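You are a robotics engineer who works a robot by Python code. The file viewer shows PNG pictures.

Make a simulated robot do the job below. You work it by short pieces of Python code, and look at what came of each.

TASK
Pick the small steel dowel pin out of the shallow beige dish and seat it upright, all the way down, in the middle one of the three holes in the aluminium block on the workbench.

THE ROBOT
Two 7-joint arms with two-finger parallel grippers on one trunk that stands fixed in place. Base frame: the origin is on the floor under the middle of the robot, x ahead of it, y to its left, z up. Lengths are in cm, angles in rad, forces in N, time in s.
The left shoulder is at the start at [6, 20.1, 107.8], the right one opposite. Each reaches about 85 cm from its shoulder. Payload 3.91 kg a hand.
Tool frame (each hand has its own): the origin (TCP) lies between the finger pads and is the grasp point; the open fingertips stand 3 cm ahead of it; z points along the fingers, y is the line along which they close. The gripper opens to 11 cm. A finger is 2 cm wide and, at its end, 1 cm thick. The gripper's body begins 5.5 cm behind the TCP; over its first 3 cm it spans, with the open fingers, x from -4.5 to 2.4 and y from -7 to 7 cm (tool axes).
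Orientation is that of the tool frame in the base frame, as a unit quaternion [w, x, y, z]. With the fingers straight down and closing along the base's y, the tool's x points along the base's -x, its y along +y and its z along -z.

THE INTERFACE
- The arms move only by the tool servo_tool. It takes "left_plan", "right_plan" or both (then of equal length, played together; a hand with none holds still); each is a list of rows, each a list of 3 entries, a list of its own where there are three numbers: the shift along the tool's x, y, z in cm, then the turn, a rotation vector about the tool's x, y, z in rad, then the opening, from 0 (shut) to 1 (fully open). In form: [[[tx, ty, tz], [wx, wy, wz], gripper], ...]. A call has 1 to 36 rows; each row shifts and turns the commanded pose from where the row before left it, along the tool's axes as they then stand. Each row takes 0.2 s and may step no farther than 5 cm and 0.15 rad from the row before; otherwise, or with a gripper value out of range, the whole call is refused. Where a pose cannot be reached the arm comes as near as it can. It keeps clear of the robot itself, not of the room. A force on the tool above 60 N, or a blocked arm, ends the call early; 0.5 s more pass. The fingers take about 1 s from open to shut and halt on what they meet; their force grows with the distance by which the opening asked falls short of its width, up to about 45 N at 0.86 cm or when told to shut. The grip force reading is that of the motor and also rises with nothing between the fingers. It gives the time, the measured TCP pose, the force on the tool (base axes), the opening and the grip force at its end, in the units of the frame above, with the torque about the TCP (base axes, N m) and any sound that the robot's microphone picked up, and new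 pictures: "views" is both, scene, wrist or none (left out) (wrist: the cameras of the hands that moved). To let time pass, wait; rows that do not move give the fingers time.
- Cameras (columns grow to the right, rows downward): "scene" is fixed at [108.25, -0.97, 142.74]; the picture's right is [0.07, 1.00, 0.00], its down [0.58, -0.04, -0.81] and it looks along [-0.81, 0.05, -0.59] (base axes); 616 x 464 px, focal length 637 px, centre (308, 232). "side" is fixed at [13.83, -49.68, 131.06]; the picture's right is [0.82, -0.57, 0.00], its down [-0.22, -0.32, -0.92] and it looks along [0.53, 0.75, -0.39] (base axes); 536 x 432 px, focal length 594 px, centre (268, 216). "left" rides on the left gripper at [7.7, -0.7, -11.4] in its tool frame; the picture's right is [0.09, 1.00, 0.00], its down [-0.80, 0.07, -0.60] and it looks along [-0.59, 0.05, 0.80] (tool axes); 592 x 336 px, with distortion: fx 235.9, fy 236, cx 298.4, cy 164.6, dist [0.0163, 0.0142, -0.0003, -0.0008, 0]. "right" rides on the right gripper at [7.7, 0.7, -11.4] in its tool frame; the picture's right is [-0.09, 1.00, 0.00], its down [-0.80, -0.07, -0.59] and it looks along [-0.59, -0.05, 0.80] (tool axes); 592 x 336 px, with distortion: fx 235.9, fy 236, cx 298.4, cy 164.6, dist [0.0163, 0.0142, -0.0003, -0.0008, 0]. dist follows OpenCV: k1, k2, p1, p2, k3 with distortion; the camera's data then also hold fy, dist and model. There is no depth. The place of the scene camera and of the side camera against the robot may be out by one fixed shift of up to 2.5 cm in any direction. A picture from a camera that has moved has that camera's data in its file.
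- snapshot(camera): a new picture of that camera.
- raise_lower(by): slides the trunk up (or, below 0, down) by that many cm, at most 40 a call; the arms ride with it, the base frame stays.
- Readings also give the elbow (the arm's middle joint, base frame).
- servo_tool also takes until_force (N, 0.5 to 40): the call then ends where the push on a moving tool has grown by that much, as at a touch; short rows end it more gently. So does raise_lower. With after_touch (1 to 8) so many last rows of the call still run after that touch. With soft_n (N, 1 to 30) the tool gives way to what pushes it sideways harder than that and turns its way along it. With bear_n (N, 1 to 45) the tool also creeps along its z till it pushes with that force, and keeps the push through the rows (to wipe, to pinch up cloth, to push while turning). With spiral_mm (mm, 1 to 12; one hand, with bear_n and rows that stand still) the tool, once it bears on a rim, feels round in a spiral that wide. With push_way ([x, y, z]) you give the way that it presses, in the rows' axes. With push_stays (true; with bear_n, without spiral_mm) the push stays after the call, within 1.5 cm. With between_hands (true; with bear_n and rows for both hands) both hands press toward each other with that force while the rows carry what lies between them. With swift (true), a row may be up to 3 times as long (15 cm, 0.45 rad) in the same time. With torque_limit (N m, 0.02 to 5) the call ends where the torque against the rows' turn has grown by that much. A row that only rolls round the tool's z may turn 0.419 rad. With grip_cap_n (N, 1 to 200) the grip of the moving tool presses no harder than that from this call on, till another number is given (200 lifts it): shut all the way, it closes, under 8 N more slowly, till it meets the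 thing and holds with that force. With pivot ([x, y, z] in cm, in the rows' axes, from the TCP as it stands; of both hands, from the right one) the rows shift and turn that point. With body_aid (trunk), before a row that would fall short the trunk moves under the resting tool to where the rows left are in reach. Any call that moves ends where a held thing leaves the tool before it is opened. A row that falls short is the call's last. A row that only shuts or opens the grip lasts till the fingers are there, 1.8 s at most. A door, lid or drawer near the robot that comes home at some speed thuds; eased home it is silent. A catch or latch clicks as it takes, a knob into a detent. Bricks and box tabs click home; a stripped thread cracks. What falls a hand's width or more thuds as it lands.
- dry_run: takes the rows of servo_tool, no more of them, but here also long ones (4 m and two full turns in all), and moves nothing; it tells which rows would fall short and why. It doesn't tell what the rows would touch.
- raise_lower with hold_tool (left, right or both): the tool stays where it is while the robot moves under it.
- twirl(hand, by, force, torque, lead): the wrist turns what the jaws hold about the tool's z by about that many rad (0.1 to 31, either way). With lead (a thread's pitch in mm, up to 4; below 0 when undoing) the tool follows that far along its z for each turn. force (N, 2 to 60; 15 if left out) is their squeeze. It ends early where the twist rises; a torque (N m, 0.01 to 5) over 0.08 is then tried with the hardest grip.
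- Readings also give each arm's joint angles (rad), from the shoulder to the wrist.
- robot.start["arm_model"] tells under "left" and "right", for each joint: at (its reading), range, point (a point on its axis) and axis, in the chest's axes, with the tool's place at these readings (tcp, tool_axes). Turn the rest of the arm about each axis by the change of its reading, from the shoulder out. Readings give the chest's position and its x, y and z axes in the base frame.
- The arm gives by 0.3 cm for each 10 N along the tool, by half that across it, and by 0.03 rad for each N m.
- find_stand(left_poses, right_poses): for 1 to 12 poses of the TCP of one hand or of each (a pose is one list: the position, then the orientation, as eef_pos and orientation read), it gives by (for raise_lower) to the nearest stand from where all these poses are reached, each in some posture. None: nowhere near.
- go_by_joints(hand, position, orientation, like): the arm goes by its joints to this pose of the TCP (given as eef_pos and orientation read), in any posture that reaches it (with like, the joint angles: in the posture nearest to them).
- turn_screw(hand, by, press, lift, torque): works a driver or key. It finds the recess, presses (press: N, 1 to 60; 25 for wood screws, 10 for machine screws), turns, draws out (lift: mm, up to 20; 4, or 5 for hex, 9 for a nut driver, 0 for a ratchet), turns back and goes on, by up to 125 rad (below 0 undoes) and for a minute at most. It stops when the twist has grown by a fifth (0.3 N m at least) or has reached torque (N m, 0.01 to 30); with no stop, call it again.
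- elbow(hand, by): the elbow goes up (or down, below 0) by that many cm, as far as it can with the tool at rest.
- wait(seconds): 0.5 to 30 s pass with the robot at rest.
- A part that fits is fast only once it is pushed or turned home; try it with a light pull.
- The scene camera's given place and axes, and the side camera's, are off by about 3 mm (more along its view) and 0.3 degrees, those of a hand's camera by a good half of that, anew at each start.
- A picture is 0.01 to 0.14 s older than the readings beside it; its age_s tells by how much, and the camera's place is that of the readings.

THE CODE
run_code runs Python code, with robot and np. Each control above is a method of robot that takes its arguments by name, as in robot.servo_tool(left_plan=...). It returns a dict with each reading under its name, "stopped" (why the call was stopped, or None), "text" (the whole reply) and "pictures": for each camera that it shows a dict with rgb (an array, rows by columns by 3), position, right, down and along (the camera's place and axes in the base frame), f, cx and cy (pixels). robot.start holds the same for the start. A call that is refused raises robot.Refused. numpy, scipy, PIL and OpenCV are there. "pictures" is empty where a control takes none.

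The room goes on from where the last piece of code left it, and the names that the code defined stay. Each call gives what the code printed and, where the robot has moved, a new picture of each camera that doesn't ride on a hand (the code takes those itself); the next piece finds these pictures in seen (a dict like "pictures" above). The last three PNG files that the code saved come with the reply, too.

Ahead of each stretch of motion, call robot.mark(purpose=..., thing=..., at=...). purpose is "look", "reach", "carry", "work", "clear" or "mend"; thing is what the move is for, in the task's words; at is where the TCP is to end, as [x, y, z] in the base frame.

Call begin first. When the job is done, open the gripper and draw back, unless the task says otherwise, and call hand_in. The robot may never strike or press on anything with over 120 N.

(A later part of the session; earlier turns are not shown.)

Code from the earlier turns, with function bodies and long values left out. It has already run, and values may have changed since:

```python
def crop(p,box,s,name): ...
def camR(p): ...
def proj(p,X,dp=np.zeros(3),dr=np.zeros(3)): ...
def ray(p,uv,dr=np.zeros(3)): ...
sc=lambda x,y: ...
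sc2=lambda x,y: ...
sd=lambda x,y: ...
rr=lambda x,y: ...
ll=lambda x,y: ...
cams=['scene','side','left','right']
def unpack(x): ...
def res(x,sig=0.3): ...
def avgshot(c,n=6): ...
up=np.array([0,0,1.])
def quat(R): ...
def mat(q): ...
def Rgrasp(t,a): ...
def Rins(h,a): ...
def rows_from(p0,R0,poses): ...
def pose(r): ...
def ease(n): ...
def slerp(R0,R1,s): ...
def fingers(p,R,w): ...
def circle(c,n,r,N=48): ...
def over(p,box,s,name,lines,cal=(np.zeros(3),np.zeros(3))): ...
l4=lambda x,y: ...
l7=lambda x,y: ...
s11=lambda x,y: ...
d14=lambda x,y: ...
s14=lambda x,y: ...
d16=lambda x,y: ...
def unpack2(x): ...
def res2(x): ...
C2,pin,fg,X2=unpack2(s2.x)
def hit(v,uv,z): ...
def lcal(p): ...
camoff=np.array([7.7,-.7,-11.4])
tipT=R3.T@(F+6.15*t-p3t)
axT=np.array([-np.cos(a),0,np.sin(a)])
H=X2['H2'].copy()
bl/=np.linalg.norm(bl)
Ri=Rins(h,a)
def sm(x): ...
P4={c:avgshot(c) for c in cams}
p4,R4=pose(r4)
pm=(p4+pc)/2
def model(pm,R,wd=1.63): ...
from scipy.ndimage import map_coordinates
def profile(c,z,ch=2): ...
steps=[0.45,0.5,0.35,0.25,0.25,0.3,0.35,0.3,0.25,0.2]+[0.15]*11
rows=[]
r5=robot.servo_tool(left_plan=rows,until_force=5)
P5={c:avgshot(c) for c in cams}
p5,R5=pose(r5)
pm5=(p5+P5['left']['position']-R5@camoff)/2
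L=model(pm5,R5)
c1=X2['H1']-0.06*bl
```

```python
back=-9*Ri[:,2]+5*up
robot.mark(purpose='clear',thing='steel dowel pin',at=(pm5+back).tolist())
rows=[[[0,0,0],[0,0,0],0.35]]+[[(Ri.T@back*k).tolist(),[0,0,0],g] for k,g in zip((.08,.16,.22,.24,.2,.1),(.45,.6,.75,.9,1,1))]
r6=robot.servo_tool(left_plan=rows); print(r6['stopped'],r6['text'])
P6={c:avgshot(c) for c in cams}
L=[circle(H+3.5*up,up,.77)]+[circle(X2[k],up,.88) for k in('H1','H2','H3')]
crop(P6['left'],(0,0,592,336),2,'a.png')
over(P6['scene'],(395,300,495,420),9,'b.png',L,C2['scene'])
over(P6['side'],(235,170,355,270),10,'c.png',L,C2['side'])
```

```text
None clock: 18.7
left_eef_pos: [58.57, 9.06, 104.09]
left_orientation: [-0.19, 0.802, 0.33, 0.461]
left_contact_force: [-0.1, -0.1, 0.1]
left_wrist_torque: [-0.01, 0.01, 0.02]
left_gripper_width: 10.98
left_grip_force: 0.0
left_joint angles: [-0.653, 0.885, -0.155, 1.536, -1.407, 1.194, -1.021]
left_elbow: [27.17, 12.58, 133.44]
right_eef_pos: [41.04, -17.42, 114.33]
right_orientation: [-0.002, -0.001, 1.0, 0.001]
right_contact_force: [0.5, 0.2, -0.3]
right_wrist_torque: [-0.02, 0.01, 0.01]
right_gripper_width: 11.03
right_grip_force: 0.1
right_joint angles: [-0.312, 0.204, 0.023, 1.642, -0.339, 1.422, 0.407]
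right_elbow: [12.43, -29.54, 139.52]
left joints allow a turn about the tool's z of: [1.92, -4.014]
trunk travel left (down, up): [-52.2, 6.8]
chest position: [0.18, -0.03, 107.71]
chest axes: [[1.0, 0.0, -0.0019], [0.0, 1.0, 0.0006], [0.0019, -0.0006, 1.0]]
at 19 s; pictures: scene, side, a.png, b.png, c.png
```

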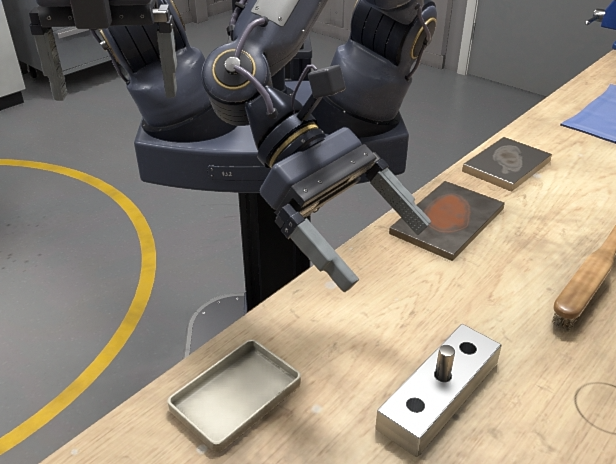

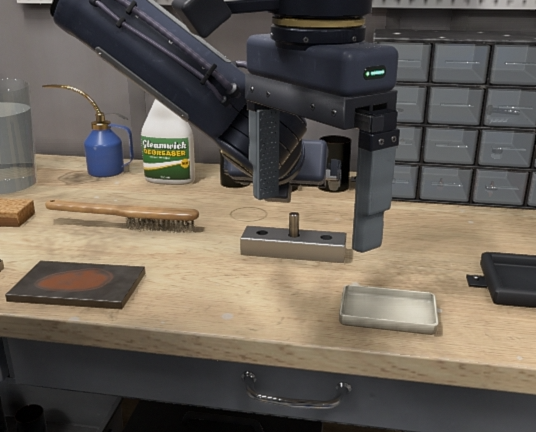

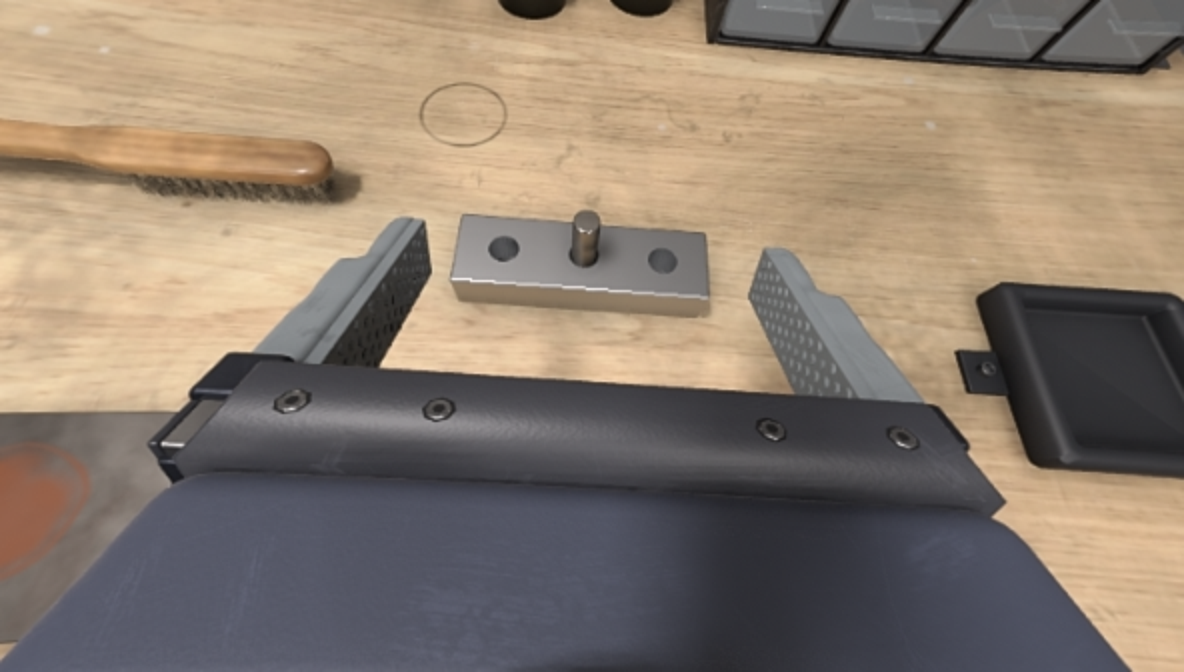

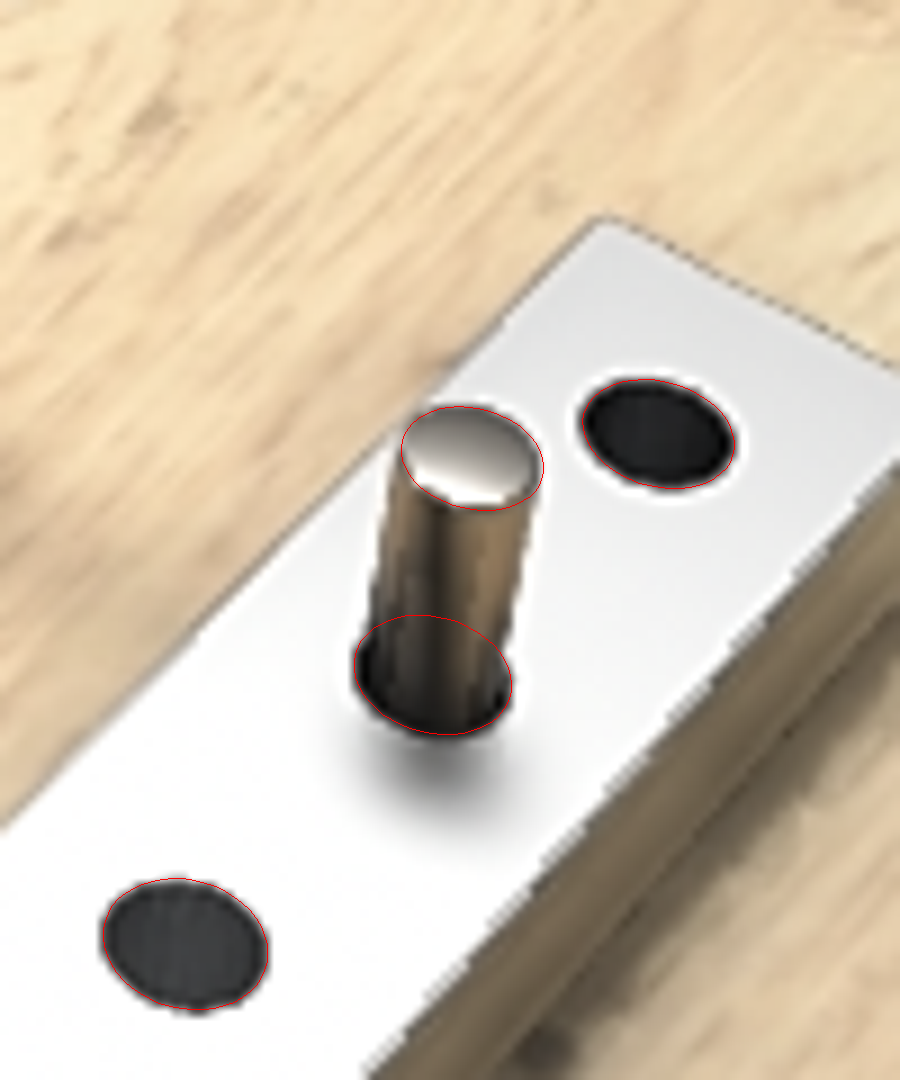

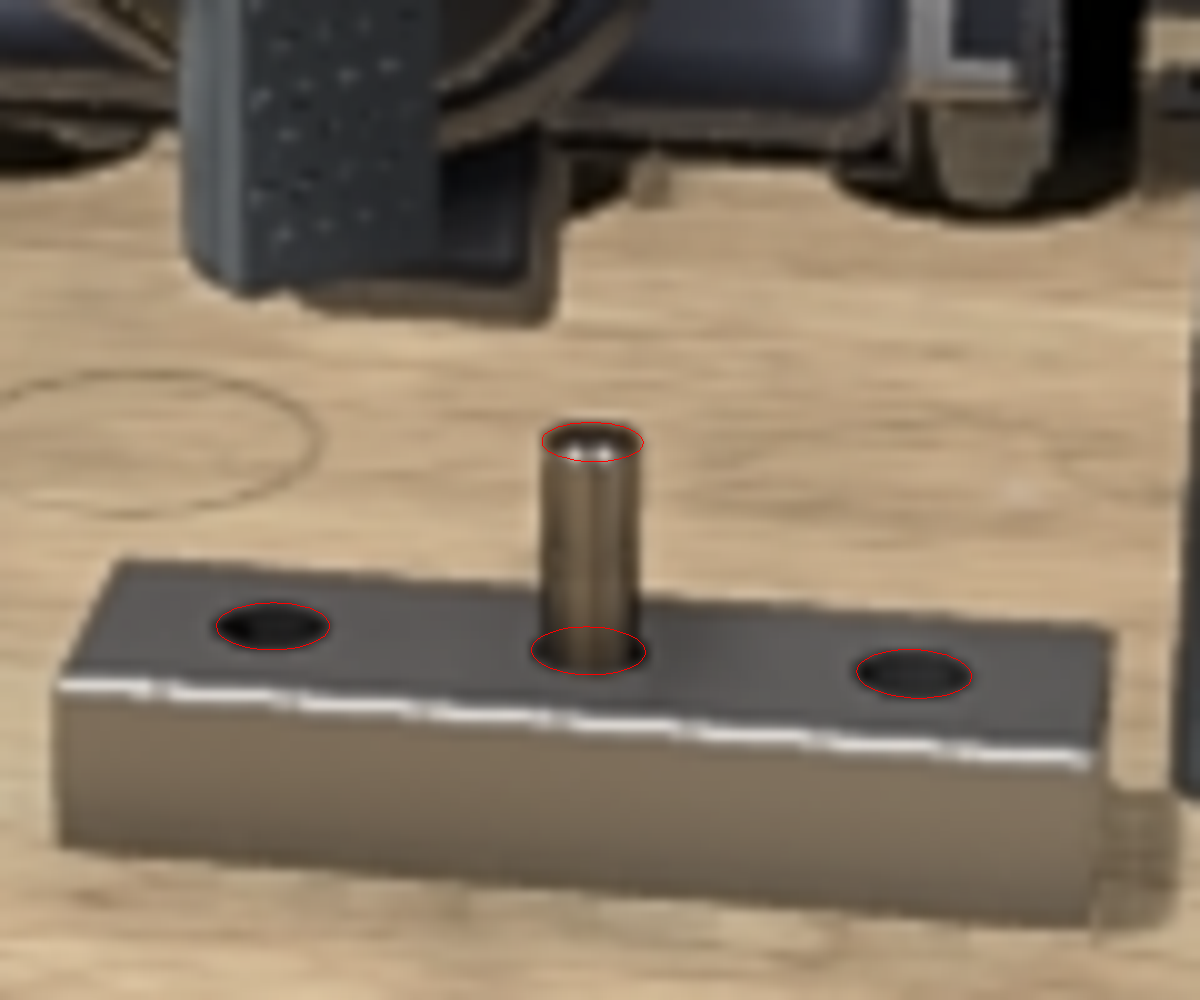

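Request:
hand_in()

```text
Handed in.
```

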